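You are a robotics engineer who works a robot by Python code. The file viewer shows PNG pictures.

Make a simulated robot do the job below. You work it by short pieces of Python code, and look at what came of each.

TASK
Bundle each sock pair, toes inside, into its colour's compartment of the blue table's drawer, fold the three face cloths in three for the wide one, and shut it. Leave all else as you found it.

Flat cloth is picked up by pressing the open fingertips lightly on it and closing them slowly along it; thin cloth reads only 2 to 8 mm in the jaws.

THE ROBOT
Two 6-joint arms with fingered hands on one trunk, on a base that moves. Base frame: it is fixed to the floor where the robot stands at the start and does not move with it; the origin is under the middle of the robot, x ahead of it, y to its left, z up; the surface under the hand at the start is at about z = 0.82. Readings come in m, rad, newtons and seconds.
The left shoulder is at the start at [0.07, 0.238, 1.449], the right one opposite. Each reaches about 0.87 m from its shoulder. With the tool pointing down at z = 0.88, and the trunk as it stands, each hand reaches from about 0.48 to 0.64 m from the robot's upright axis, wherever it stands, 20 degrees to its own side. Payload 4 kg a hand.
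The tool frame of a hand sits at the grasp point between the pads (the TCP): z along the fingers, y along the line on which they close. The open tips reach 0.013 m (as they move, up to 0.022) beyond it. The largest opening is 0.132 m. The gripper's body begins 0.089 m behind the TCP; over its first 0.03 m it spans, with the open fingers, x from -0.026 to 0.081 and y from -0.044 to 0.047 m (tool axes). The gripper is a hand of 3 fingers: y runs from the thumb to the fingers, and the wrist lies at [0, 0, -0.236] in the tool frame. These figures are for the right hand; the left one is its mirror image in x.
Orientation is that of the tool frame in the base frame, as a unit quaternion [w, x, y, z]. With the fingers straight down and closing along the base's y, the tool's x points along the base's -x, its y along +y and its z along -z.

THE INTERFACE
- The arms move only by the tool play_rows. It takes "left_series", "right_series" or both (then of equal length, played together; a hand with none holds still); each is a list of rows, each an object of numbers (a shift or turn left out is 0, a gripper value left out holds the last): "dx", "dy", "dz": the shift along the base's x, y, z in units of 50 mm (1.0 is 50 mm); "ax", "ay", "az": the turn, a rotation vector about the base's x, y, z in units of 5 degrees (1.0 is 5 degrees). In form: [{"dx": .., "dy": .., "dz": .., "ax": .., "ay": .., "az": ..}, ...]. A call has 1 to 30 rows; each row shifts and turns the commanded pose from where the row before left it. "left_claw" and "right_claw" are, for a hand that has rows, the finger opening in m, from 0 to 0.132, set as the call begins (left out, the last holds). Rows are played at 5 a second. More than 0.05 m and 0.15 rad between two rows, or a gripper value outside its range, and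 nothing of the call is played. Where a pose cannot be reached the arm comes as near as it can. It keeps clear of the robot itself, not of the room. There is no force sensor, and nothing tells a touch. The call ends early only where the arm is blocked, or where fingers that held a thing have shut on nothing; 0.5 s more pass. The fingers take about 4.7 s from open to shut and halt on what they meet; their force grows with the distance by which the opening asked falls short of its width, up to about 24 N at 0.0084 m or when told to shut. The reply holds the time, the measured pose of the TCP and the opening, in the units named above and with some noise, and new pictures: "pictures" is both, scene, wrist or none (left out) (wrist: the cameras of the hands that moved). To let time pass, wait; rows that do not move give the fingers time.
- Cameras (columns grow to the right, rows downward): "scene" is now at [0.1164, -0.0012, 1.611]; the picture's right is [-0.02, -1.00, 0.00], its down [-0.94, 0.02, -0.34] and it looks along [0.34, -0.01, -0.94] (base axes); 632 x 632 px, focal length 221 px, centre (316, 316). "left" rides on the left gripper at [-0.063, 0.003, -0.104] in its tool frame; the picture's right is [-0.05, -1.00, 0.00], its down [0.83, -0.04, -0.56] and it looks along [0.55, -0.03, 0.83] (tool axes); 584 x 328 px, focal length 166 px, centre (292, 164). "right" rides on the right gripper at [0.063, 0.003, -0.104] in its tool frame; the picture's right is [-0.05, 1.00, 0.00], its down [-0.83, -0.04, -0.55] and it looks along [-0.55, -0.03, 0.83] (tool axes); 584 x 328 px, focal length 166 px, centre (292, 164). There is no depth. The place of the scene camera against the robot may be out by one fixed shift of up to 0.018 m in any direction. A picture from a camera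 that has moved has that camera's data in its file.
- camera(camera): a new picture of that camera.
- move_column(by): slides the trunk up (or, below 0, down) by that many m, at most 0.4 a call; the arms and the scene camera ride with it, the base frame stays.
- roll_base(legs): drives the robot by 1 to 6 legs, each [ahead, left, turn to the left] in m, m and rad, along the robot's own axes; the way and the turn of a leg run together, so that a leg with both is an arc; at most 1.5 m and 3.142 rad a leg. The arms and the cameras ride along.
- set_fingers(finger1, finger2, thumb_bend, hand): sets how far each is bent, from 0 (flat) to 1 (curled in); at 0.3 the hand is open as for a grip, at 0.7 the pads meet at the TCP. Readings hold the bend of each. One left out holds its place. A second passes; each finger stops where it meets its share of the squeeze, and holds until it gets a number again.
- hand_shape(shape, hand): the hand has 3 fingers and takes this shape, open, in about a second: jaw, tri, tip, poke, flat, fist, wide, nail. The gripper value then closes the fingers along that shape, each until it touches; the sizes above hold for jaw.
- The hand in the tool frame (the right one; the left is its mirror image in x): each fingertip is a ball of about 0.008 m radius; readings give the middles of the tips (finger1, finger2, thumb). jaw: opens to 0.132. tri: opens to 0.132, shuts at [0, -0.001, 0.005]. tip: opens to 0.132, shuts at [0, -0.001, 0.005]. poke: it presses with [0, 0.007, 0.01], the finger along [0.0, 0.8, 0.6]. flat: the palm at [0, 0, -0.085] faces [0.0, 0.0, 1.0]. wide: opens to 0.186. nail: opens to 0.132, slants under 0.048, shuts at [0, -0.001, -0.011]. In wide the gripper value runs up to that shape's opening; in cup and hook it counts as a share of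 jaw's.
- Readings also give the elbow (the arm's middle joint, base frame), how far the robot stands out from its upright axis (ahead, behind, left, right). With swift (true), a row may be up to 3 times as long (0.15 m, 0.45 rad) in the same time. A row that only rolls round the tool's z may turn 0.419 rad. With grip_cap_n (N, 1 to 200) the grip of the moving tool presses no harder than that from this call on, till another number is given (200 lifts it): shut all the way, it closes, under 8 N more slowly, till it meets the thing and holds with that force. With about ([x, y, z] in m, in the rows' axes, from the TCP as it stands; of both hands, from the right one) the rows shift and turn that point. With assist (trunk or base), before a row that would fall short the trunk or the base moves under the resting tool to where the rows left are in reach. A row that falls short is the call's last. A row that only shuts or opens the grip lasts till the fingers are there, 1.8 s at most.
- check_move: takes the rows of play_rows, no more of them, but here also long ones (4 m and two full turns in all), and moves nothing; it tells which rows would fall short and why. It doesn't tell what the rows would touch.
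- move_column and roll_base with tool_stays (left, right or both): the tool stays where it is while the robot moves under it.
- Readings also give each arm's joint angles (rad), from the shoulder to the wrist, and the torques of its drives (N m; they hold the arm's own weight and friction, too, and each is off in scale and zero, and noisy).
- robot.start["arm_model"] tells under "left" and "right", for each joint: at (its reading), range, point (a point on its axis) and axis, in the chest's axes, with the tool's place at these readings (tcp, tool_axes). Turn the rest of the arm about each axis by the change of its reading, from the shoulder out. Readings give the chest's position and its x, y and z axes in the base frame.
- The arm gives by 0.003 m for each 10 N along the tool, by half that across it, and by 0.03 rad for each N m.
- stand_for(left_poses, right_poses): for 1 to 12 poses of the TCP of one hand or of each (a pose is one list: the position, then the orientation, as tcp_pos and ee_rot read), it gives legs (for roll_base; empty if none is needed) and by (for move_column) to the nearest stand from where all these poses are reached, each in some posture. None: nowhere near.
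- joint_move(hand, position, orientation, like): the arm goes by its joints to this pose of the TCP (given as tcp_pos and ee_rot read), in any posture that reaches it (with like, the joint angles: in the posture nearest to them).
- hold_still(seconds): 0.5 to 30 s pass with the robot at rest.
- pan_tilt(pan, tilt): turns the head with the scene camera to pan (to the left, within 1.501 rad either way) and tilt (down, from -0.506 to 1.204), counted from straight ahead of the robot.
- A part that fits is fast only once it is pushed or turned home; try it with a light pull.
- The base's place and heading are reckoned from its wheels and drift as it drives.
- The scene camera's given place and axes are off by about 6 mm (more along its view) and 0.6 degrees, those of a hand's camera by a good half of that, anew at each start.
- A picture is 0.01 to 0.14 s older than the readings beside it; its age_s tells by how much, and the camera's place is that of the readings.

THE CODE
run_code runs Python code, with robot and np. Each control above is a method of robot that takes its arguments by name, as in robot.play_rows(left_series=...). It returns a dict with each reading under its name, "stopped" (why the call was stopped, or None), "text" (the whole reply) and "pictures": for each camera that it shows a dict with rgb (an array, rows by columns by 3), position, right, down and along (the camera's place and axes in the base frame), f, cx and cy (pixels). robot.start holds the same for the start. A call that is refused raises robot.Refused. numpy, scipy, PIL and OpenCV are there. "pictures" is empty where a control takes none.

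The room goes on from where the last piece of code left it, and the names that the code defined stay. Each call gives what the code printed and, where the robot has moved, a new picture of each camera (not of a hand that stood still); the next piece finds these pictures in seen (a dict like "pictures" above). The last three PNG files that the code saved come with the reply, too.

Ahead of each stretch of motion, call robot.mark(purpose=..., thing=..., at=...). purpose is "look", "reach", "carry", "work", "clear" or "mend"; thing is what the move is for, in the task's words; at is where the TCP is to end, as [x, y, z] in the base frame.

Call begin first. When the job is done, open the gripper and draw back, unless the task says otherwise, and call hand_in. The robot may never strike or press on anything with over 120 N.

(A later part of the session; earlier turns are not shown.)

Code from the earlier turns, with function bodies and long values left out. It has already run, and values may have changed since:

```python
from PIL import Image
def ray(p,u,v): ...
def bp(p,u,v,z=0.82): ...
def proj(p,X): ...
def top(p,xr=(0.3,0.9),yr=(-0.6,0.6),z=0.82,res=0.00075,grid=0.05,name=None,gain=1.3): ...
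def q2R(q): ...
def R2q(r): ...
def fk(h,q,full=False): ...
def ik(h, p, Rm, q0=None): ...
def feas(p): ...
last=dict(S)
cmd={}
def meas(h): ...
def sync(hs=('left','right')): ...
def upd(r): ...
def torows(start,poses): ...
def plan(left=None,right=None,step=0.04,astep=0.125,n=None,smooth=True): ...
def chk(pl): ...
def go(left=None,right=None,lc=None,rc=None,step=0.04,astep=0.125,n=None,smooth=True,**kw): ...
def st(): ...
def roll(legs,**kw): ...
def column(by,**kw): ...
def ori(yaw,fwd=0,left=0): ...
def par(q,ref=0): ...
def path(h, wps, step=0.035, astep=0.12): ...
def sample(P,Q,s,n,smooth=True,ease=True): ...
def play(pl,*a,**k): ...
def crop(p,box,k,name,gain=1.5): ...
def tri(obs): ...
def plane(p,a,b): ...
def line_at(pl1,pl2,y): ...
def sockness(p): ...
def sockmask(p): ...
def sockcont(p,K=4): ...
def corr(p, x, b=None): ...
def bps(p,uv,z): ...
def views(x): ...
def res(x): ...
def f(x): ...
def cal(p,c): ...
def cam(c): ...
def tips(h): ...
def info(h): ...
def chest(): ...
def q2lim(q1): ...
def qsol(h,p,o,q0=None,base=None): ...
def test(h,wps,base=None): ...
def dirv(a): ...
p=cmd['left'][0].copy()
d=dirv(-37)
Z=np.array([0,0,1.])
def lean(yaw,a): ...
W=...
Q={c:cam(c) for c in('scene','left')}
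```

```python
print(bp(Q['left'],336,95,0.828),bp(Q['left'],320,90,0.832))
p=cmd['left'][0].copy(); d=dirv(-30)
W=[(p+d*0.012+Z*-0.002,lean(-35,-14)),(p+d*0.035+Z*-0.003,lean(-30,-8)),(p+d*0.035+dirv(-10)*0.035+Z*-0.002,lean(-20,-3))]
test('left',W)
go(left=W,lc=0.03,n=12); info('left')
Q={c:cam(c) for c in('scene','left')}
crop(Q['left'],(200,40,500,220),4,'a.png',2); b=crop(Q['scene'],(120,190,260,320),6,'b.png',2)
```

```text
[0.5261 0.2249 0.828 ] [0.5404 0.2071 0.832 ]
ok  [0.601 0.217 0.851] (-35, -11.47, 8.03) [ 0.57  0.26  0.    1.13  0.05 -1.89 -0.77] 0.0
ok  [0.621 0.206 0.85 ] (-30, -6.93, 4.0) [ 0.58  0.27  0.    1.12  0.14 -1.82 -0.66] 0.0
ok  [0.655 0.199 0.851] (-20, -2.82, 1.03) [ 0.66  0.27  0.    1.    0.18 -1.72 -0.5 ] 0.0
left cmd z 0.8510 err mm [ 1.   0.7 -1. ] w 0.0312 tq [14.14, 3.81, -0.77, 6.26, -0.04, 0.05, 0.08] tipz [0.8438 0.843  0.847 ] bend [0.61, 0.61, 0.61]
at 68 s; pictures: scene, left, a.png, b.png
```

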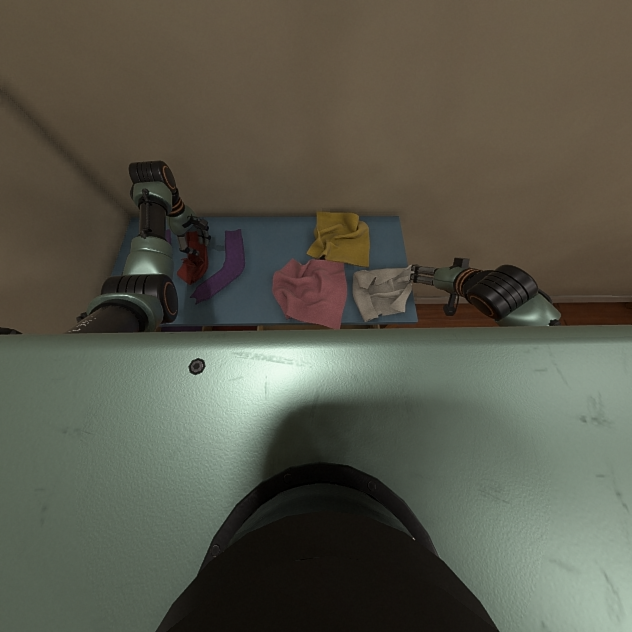

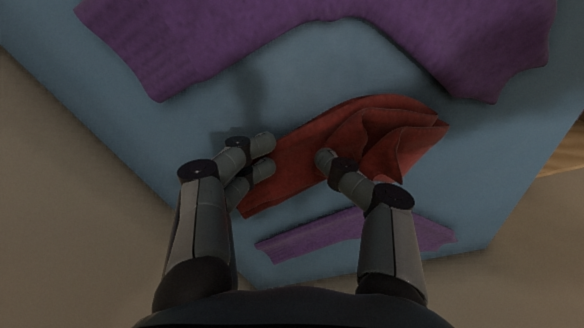

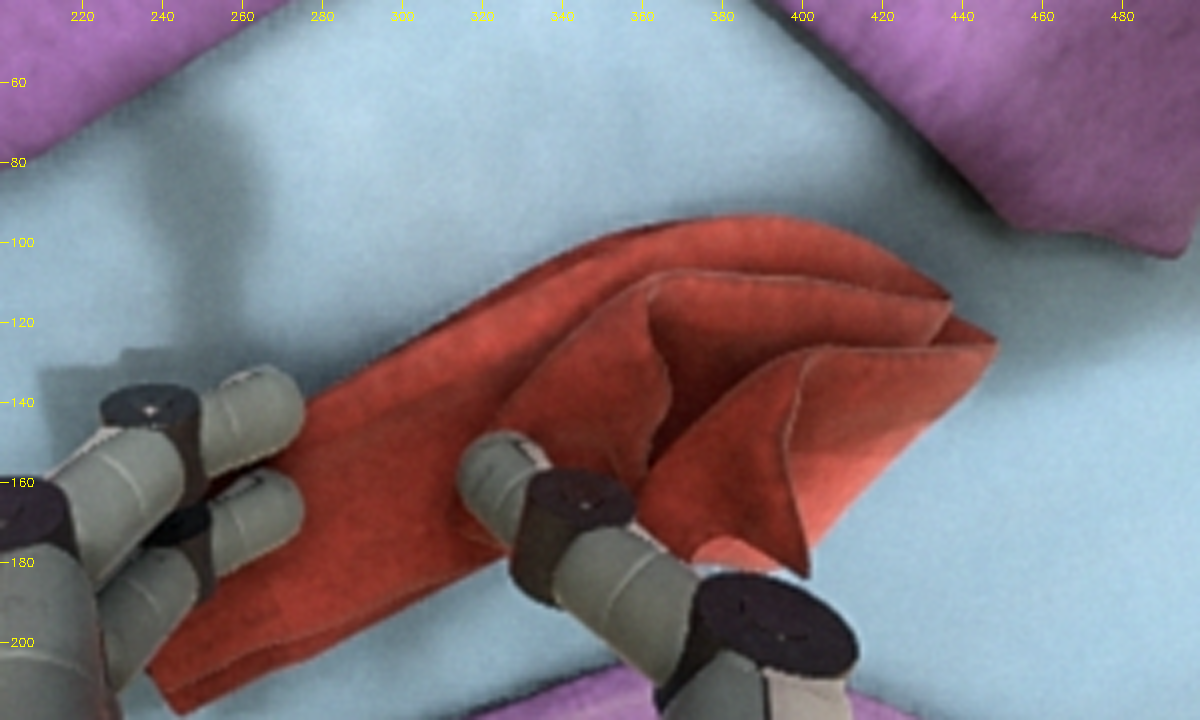

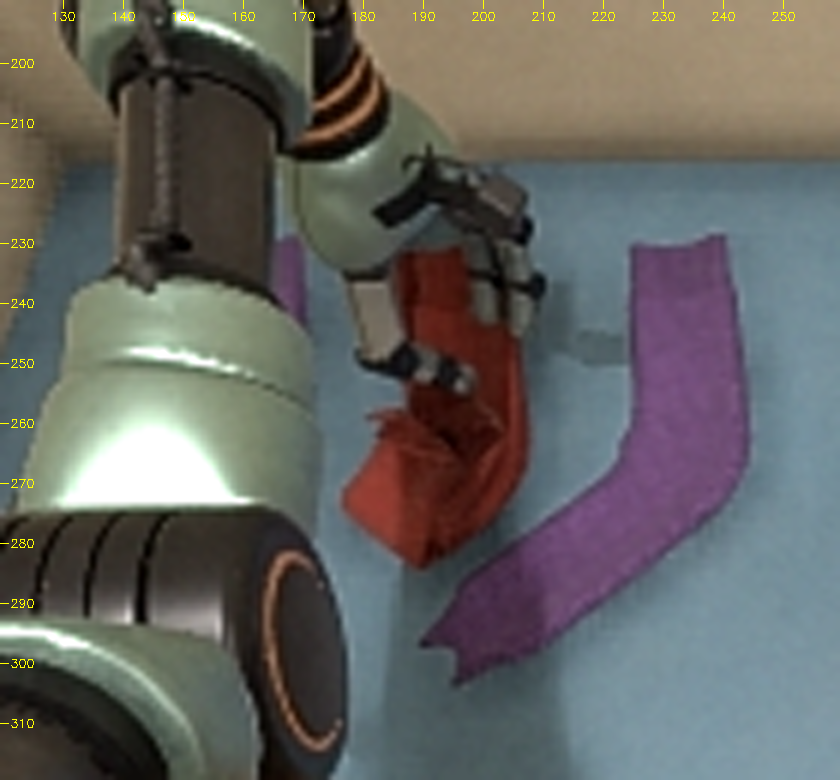

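```python
a=crop(Q['left'],(300,80,460,220),6,None,2); b=crop(Q['scene'],(168,235,218,291),15,None,2.2)
Image.fromarray(np.hstack([a,b])).save('a.png')
def epi(pa,uv,pb,zs):
    for z in zs:
        X=bp(pa,*uv,z); print(z,X.round(3),proj(pb,X).round(1))
epi(Q['left'],(401,183),Q['scene'],[0.83,0.84,0.85,0.86,0.87,0.88])
epi(Q['left'],(402,127),Q['scene'],[0.83,0.84,0.85])
epi(Q['left'],(448,125),Q['scene'],[0.825,0.835])
```

```text
0.83 [0.562 0.277 0.83 ] [174.1 274.4]
0.84 [0.568 0.265 0.84 ] [176.2 270.9]
0.85 [0.575 0.254 0.85 ] [178.3 267.5]
0.86 [0.581 0.243 0.86 ] [180.4 263.9]
0.87 [0.588 0.232 0.87 ] [182.6 260.3]
0.88 [0.594 0.22  0.88 ] [184.8 256.6]
0.83 [0.565 0.211 0.83 ] [194.5 273.1]
0.84 [0.572 0.205 0.84 ] [195.1 269.8]
0.85 [0.578 0.198 0.85 ] [195.8 266.4]
0.825 [0.522 0.225 0.825] [188.7 285.5]
0.835 [0.532 0.218 0.835] [189.7 281.4]
at 68 s; pictures: a.png
```

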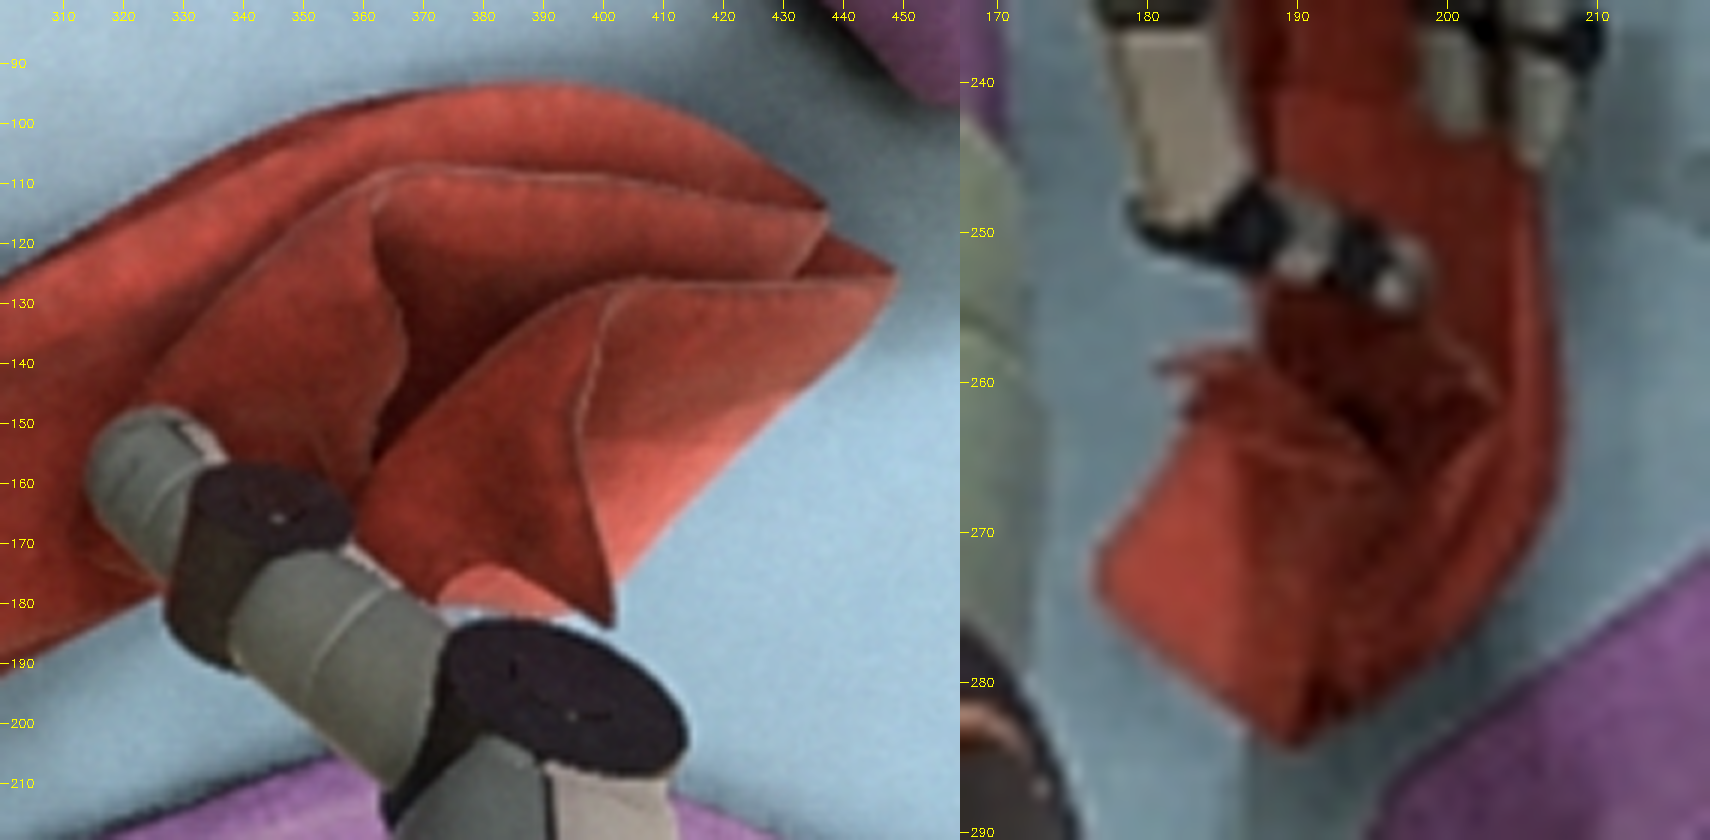

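```python
robot.mark(purpose='reach',thing='red sock pair cuffs',at=[0.727,0.237,0.834])
go(left=[([0.665,0.203,0.872],(-5,0,0)),([0.672,0.207,0.875],(10,0,0))],lc=0.04,n=6)
roll([[0.057,0.03,0]]); st()
Q={c:cam(c) for c in('scene','left')}
top(Q['left'],xr=(0.48,0.83),yr=(0.05,0.42),z=0.826,res=0.0005,name='a.png'); b=crop(Q['scene'],(120,190,280,330),6,'b.png',2)
```

```text
left tcp [0.7316 0.2371 0.8732] err mm [0. 0. 0.] rot err 0.0 w 0.0403 q [0.684, 0.291, 0.0, 1.031, 0.225, -1.73, 0.024]
right tcp [ 0.5521 -0.4651  0.9492] err mm [0. 0. 0.] rot err 0.0 w 0.06 q [-0.506, 0.913, 0.0, 2.438, 0.316, -1.119, -0.834]
base [0.1331, -0.1498, -0.003] chest [0.1347, -0.1487, 1.3088] t 70.5
at 71 s; pictures: scene, right, left, a.png, b.png
```

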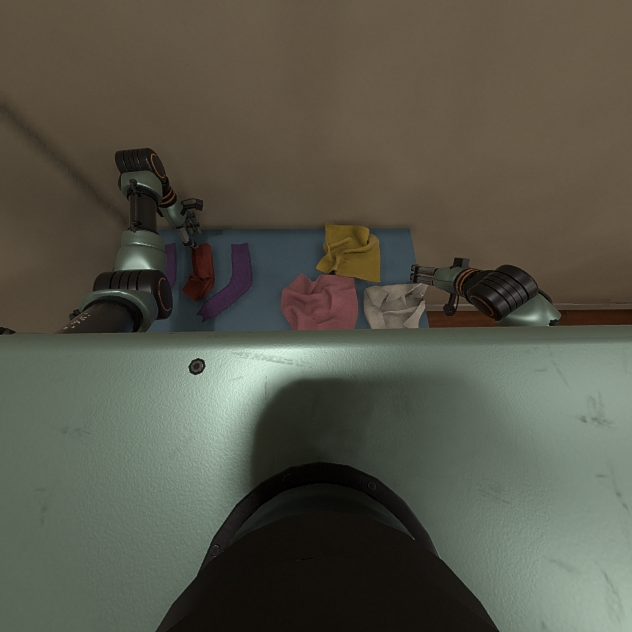

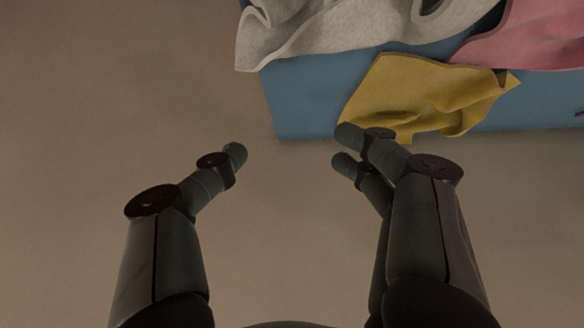

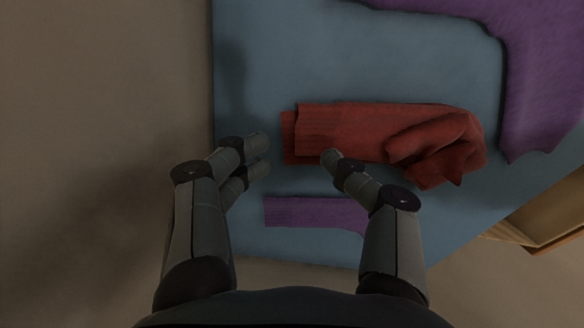

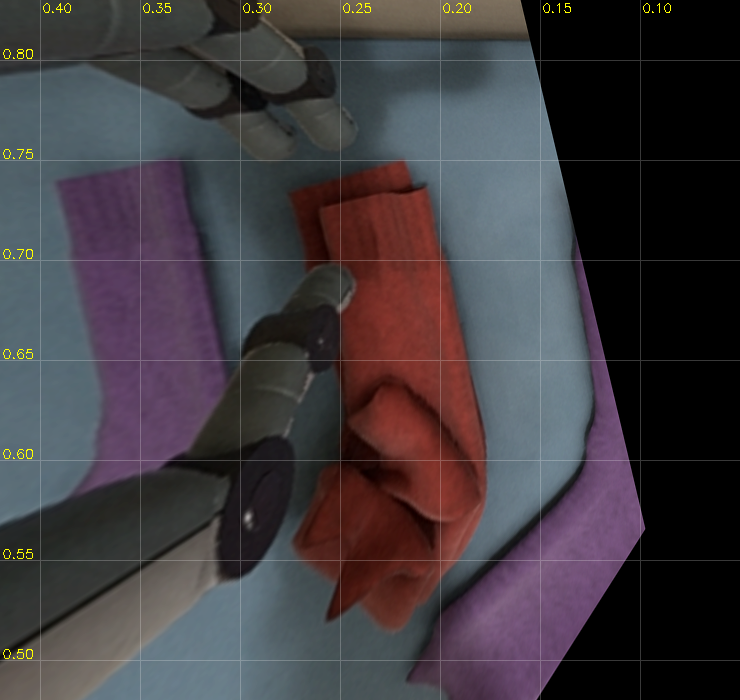

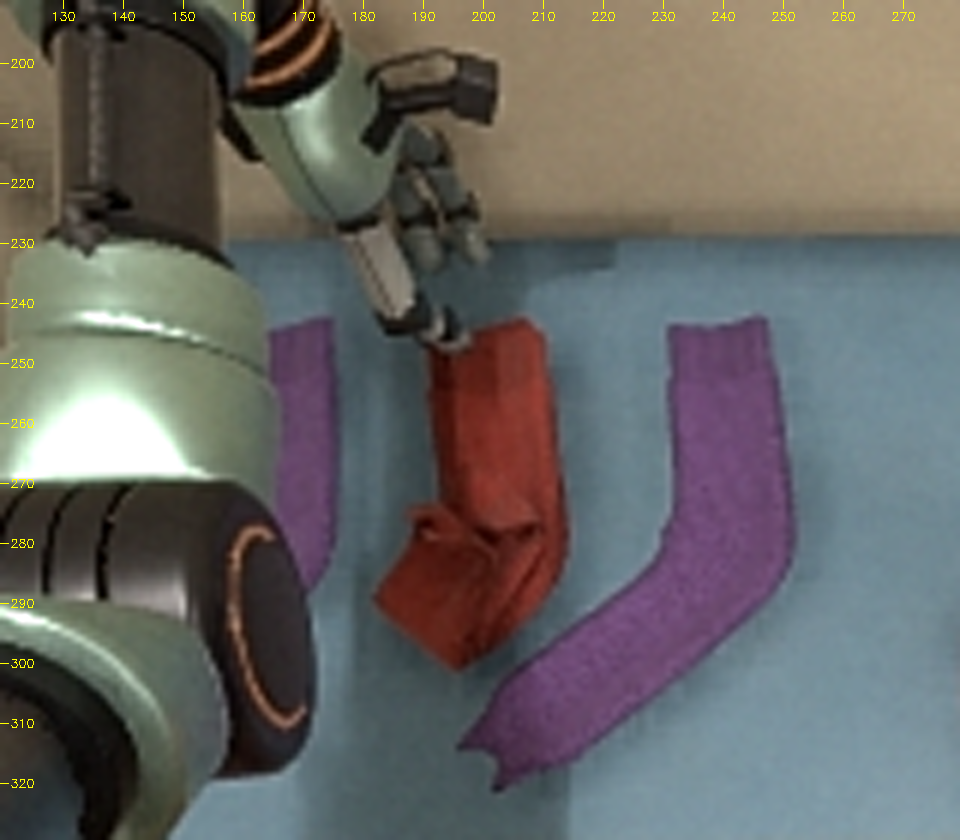

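```python
d=dirv(12); c=np.array([0.7155,0.234,0.8345])
go(left=[(c+Z*0.012,lean(12,-2)),(c,lean(12,-2))],step=0.012); info('left')
go(left=[(c-d*0.017+Z*0.001,None)],lc=0.0,n=7); info('left'); print(last['left_fingertips'])
Q={c:cam(c) for c in('scene','left')}
crop(Q['left'],(200,60,520,240),4,'a.png',2); b=crop(Q['scene'],(120,190,280,330),6,'b.png',2)
```

```text
left cmd z 0.8345 err mm [-0.8 -0.7  2.1] w 0.0407 tq [12.35, 4.61, -0.63, 4.99, 0.04, -0.19, 0.06] tipz [0.8307 0.8304 0.8336] bend [0.58, 0.58, 0.58]
left cmd z 0.8355 err mm [-1.6 -1.3  2.1] w 0.0 tq [12.32, 4.49, -0.7, 4.91, 0.11, 0.15, 0.04] tipz [0.8311 0.8312 0.8328] bend [0.67, 0.68, 0.7]
[[-0.0117, 0.0126, 0.006], [0.0121, 0.0096, 0.0062], [-0.0001, -0.0095, 0.0051]]
at 75 s; pictures: scene, left, a.png, b.png
```

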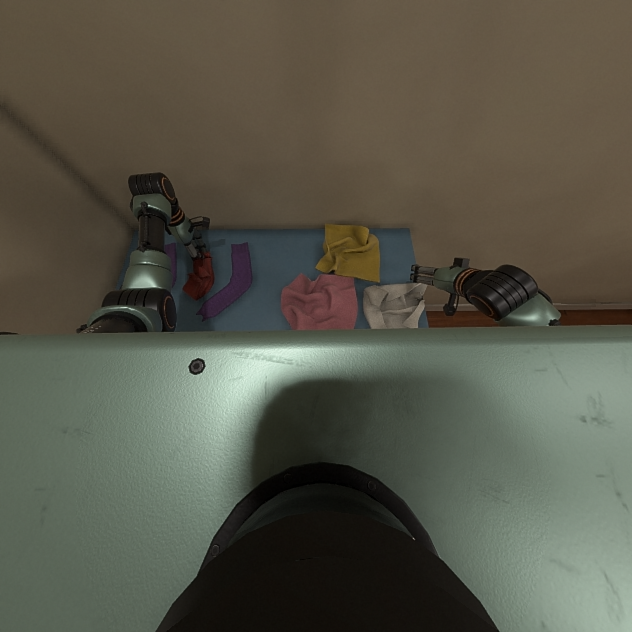

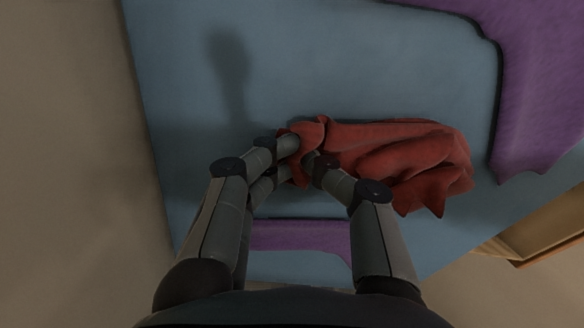

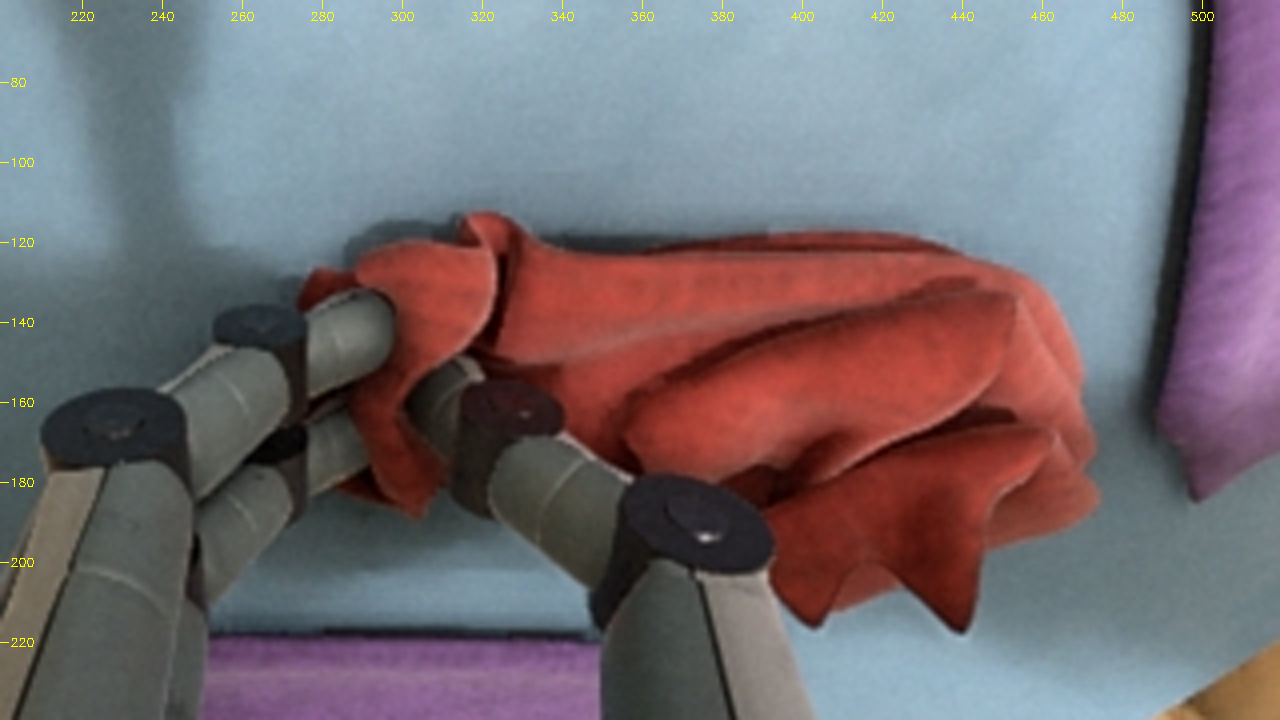

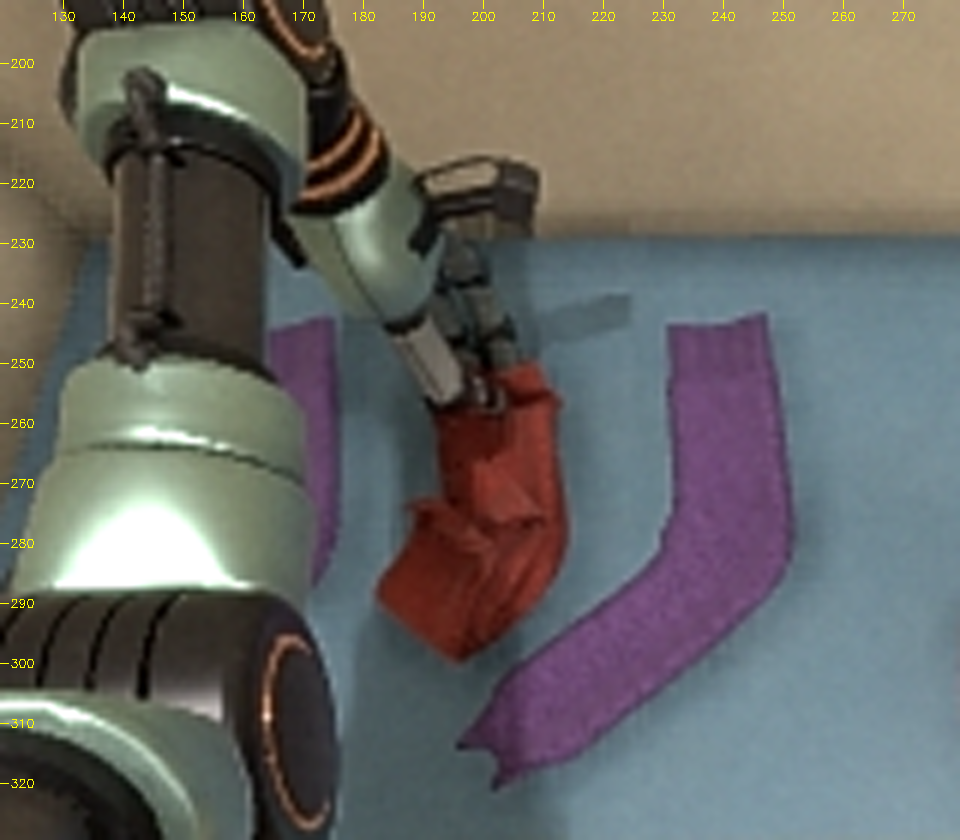

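```python
W=[([0.687,0.228,0.866],(11,10,2)),([0.645,0.228,0.897],(6,28,3)),([0.597,0.235,0.893],(0,42,0)),([0.577,0.239,0.868],(-4,48,-3))]
test('left',W)
robot.mark(purpose='work',thing='red sock pair',at=W[-1][0])
go(left=W,step=0.014,astep=0.09); info('left')
Q={c:cam(c) for c in('scene','left')}
crop(Q['left'],(200,60,520,240),4,'a.png',2); b=crop(Q['scene'],(120,190,280,330),6,'b.png',2)
```

```text
ok  [0.687 0.228 0.866] (11, 10, 2) [ 0.37  0.35  0.    1.47  0.31 -1.67  0.15] 0.0
ok  [0.645 0.228 0.897] (6, 28, 3) [-0.    0.56  0.    1.92  0.45 -1.39  0.29] 0.0
ok  [0.597 0.235 0.893] (0, 42, 0) [-0.42  0.88  0.    2.09  0.43 -0.84  0.54] 0.0
ok  [0.577 0.239 0.868] (-4, 48, -3) [-0.58  0.9   0.    2.04  0.3  -0.55  0.59] 0.0
left cmd z 0.8680 err mm [-1.7 -0.7  1. ] w 0.0 tq [1.78, 8.13, -0.38, 4.12, -0.07, 0.55, 0.01] tipz [0.8688 0.8682 0.8595] bend [0.71, 0.71, 0.7]
at 79 s; pictures: scene, left, a.png, b.png
```

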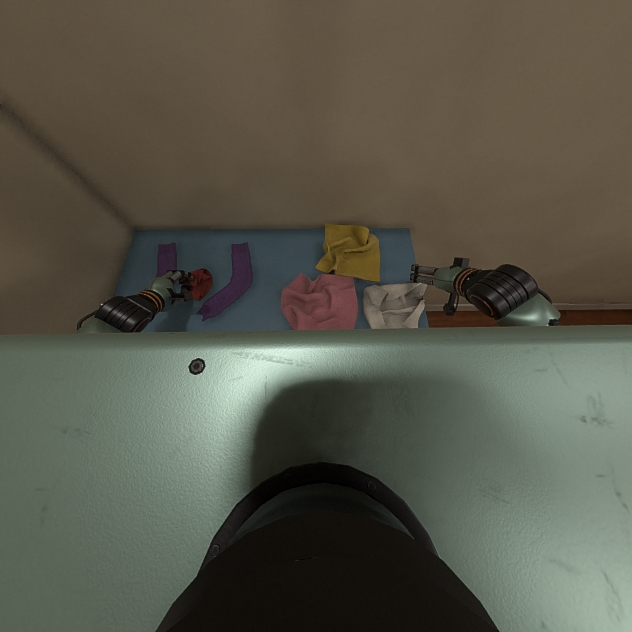

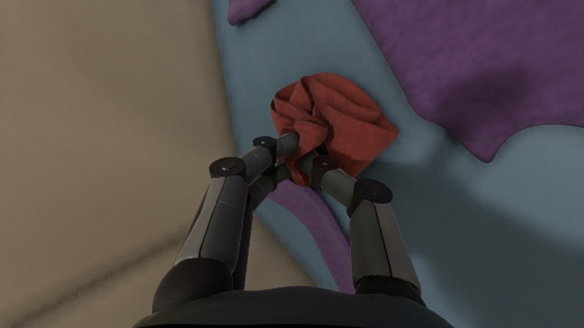

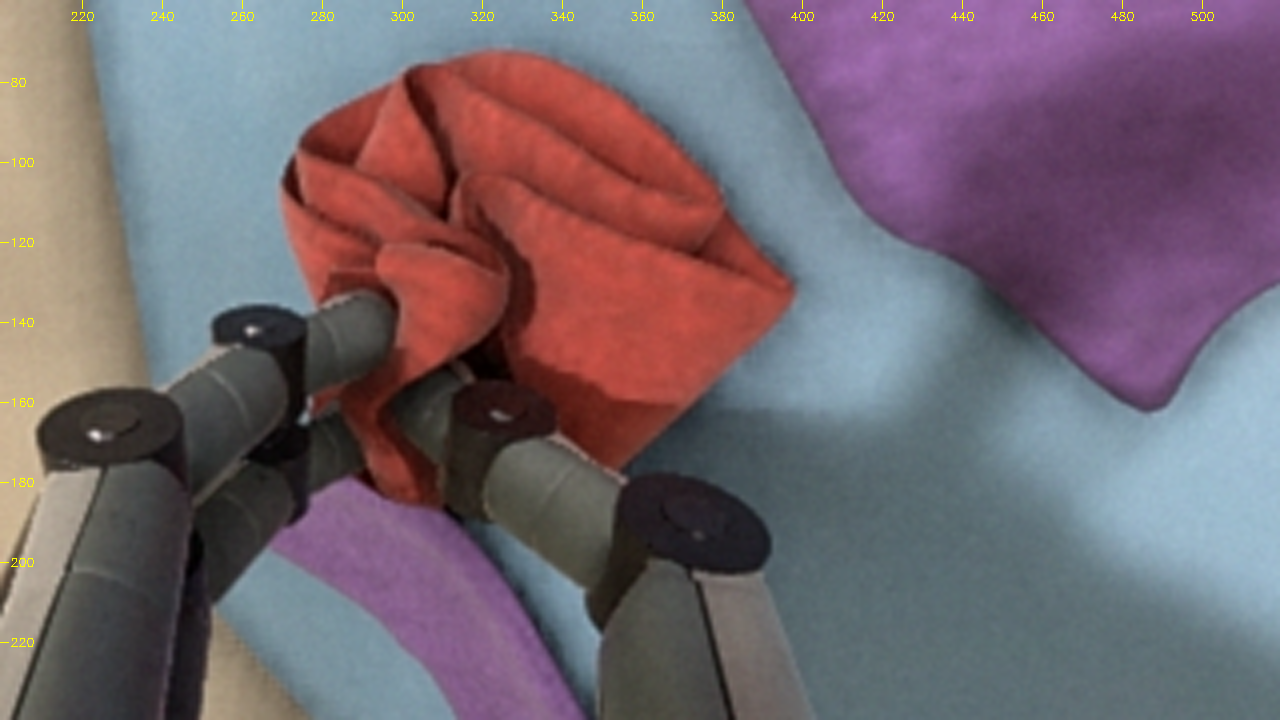

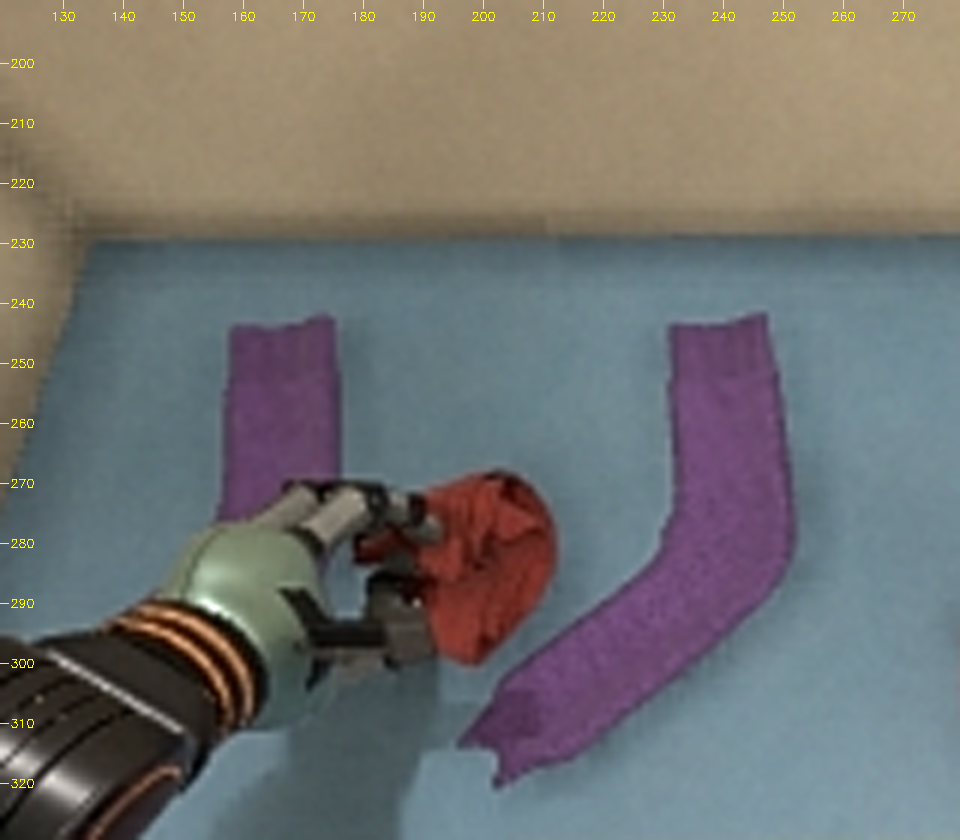

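```python
W=[([0.569,0.241,0.860],(-6,40,-3)),([0.555,0.244,0.861],(-8,12,-1)),([0.535,0.248,0.859],(-10,0,0)),([0.50,0.255,0.857],(-10,0,0))]
test('left',W)
go(left=W,lc=0.028,step=0.012,astep=0.12); info('left')
Q={c:cam(c) for c in('scene','left')}
crop(Q['left'],(120,60,440,240),4,'a.png',2); b=crop(Q['scene'],(120,190,280,330),6,'b.png',2)
```

```text
ok  [0.569 0.241 0.86 ] (-6, 40, -3) [-0.52  0.92  0.    2.04  0.49 -0.71  0.43] 0.0
ok  [0.555 0.244 0.861] (-8, 12, -1) [-0.14  0.74  0.    1.94  0.71 -1.5   0.1 ] 0.0
ok  [0.535 0.248 0.859] (-10, 0, 0) [-0.02  0.65  0.    1.85  0.67 -1.78 -0.01] 0.0
ok  [0.5   0.255 0.857] (-10, 0, 0) [-0.17  0.79  0.    1.95  0.78 -1.67  0.09] 0.0
left cmd z 0.8570 err mm [-0.9 -1.   1.1] w 0.0274 tq [4.26, 10.19, -0.57, 4.28, 0.1, 0.05, 0.11] tipz [0.853  0.8525 0.8545] bend [0.62, 0.62, 0.62]
at 85 s; pictures: scene, left, a.png, b.png
```

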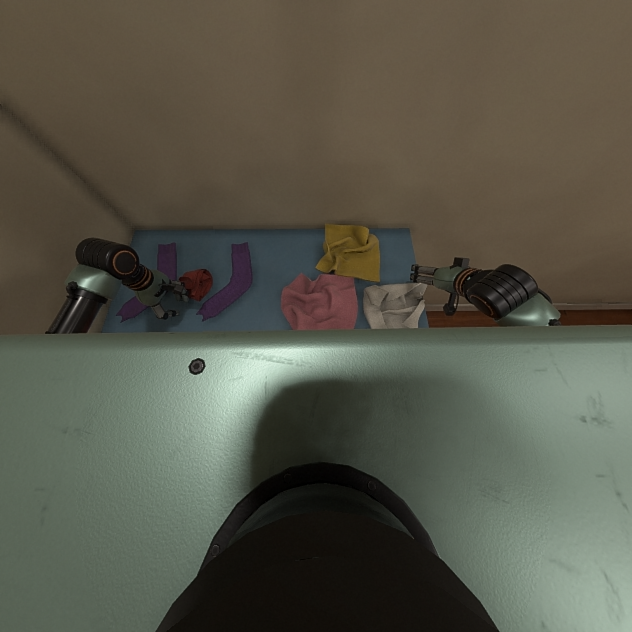

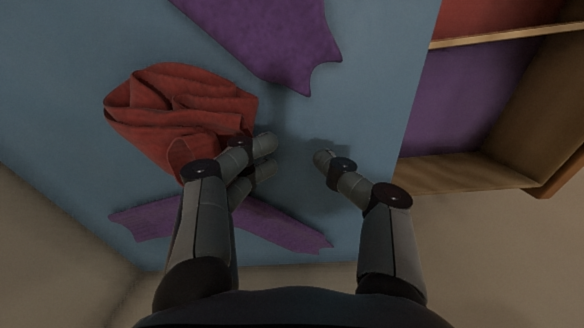

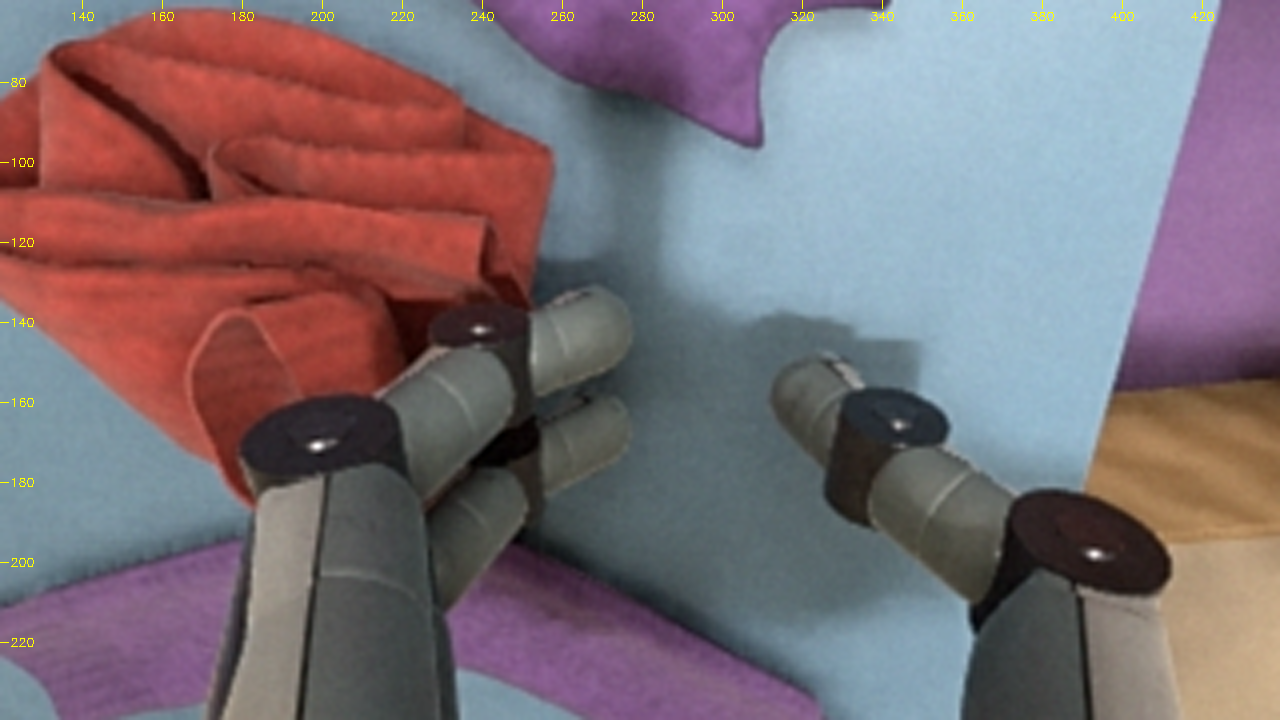

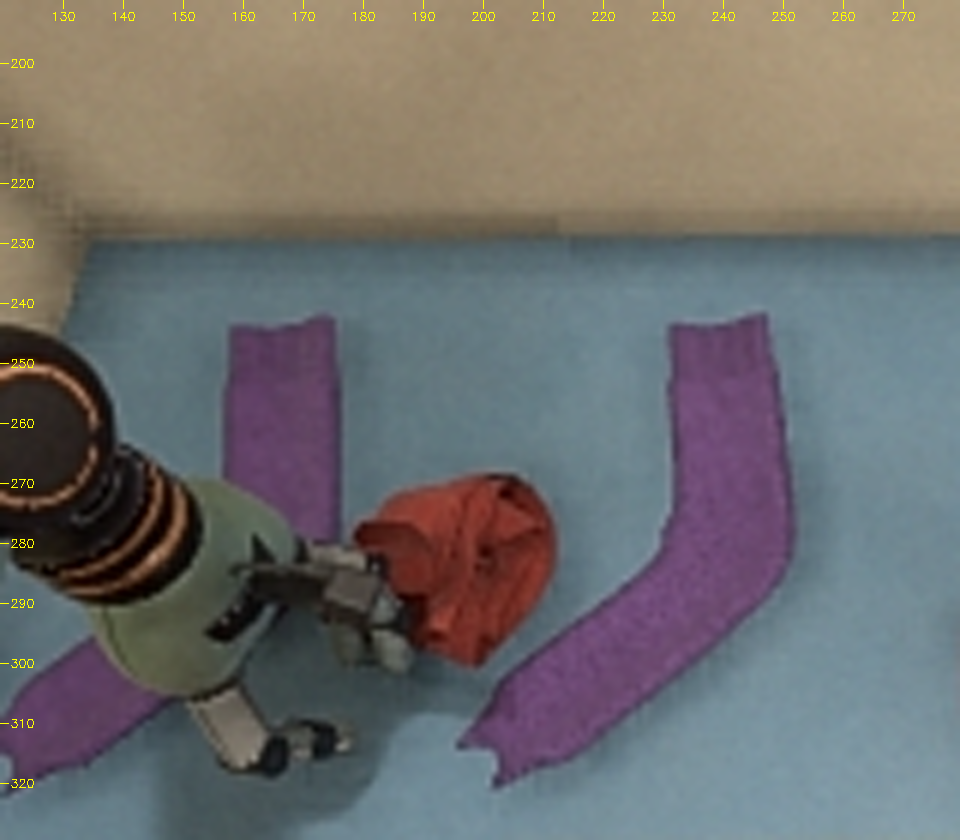

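```python
robot.mark(purpose='reach',thing='red sock bundle',at=[0.582,0.238,0.835])
W=[([0.505,0.254,0.885],(-10,6,0)),([0.575,0.238,0.895],(-10,8,0))]
test('left',W)
go(left=W,lc=0.108,n=14); info('left')
Q={c:cam(c) for c in('scene','left')}
crop(Q['left'],(180,30,420,210),5,'a.png',2); b=crop(Q['scene'],(160,245,240,315),12,'b.png',2)
top(Q['left'],xr=(0.48,0.7),yr=(0.12,0.36),z=0.835,res=0.0003,name='c.png',gain=1.8);
```

```text
ok  [0.505 0.254 0.885] (-10, 6, 0) [-0.26  0.98  0.    2.06  0.89 -1.5   0.23] 0.0
ok  [0.575 0.238 0.895] (-10, 8, 0) [ 0.04  0.65  0.    1.91  0.66 -1.74  0.03] 0.0
left cmd z 0.8950 err mm [-0.8 -0.3  0.8] w 0.1083 tq [6.62, 8.35, -0.61, 4.6, -0.03, 0.16, 0.08] tipz [0.8985 0.8986 0.8829] bend [0.38, 0.37, 0.37]
at 89 s; pictures: scene, left, a.png, b.png, c.png
```

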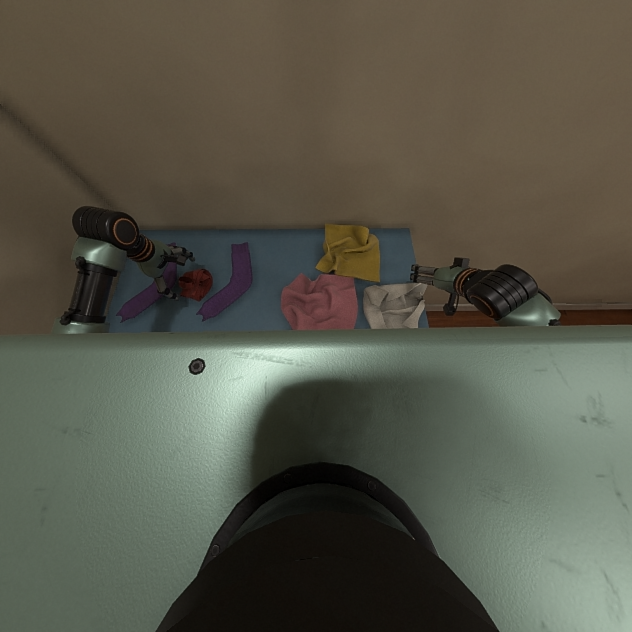

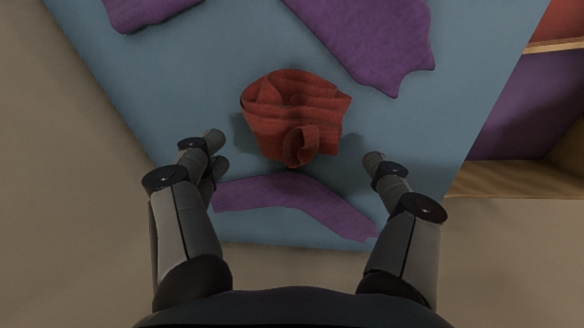

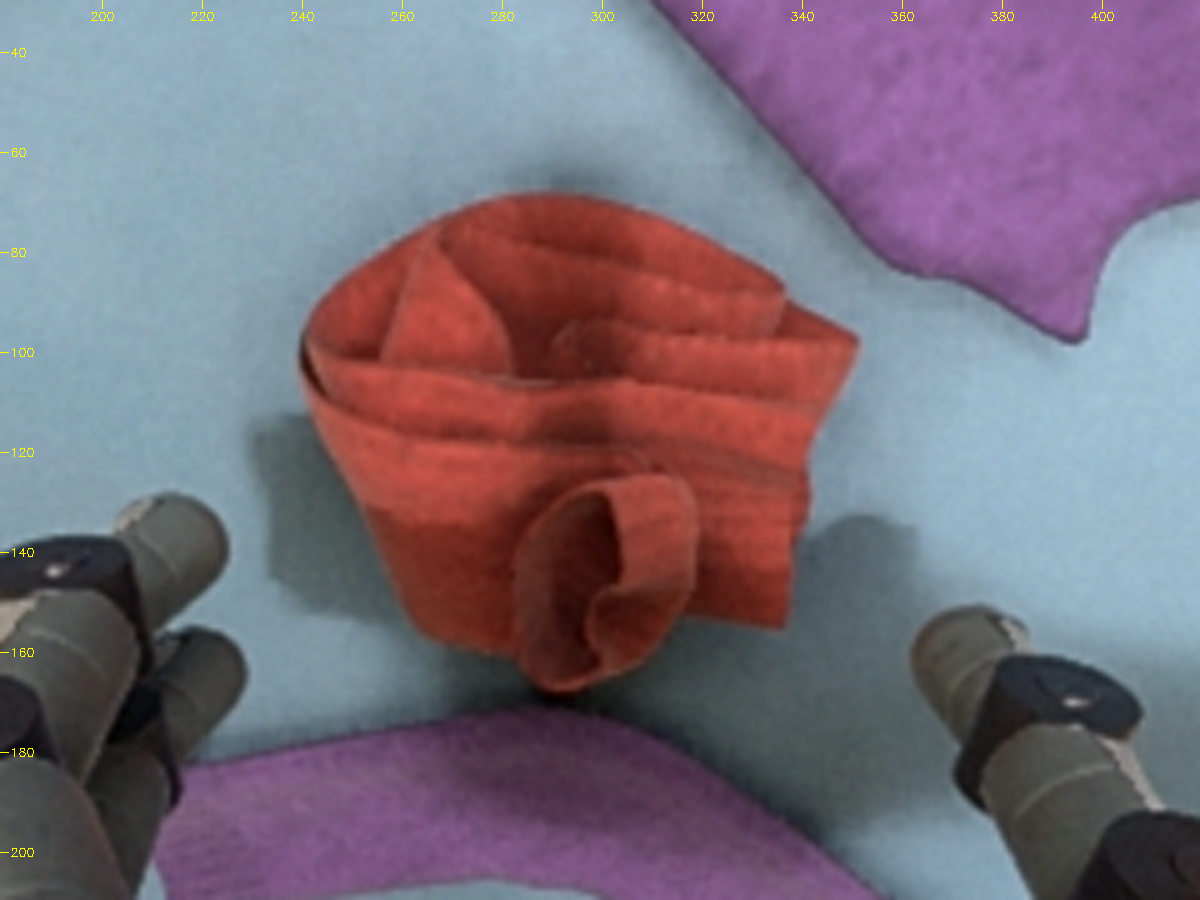

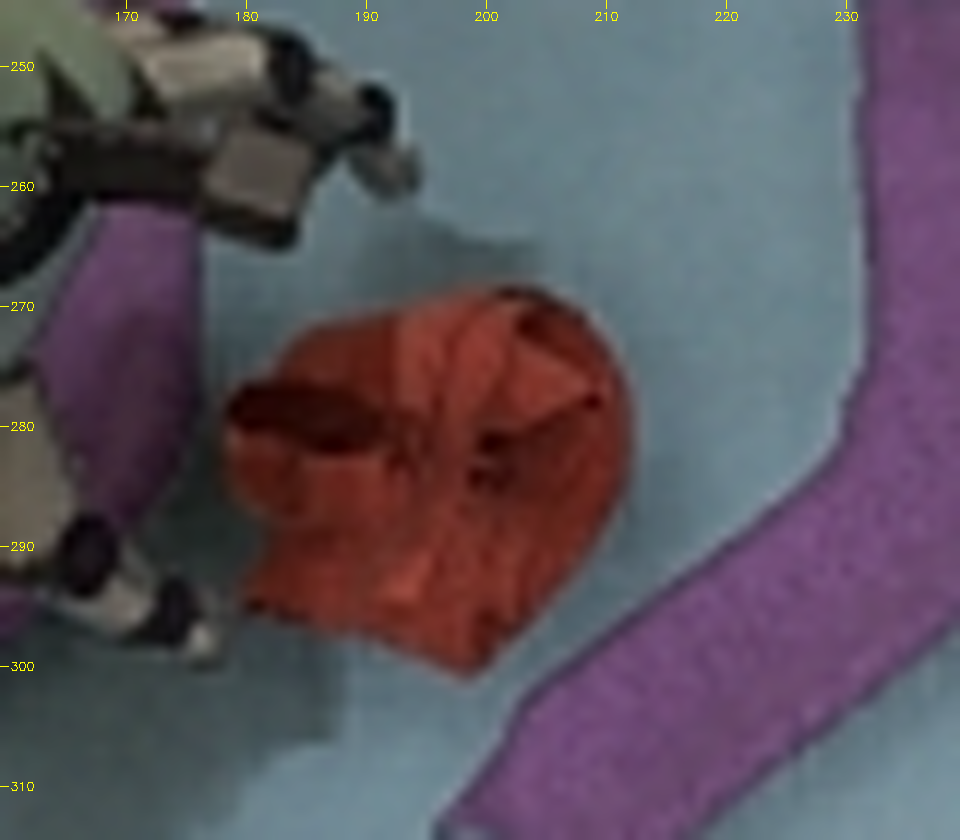

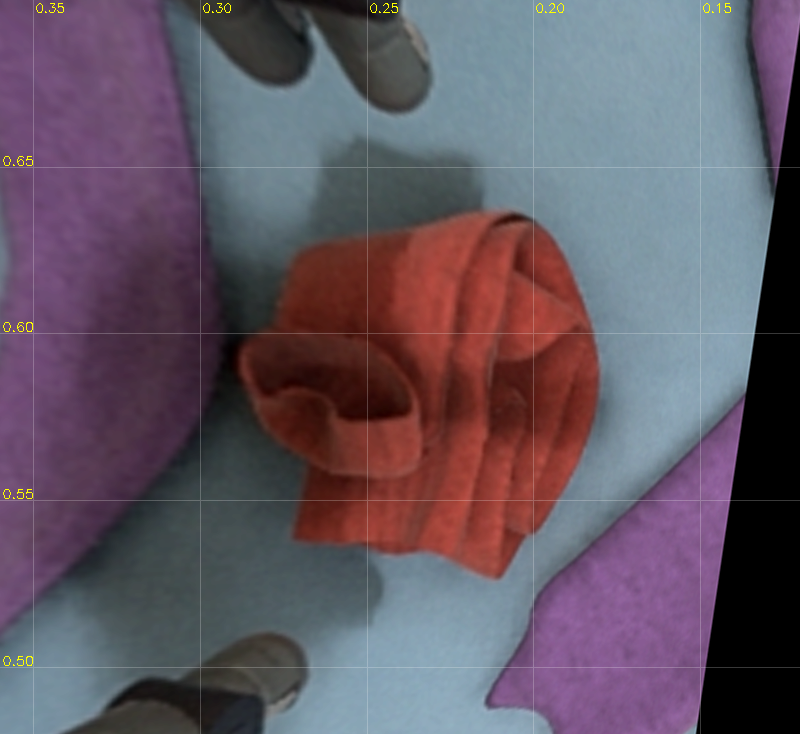

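```python
go(left=[([0.583,0.236,0.865],(-4,0,0)),([0.583,0.236,0.8345],(-4,0,0))],lc=0.118,step=0.014); info('left')
go(left=[(None,None)],lc=0.03,n=14); info('left'); print(last['left_fingertips'])
Q={c:cam(c) for c in('scene','left')}
crop(Q['left'],(180,60,420,240),5,'a.png',2); b=crop(Q['scene'],(160,245,240,315),12,'b.png',2)
```

```text
left cmd z 0.8345 err mm [-1.4 -0.8  1.3] w 0.1163 tq [7.5, 6.76, -0.72, 5.89, -0.03, 0.15, 0.05] tipz [0.8308 0.8304 0.8322] bend [0.34, 0.34, 0.35]
left cmd z 0.8345 err mm [-1.3 -1.   1.9] w 0.0198 tq [7.54, 6.79, -0.56, 5.23, 0.08, 0.01, 0.07] tipz [0.8316 0.8315 0.8323] bend [0.67, 0.67, 0.62]
[[-0.0118, 0.0142, 0.0048], [0.0122, 0.0141, 0.0049], [0.0003, -0.0228, 0.0041]]
at 95 s; pictures: scene, left, a.png, b.png
```

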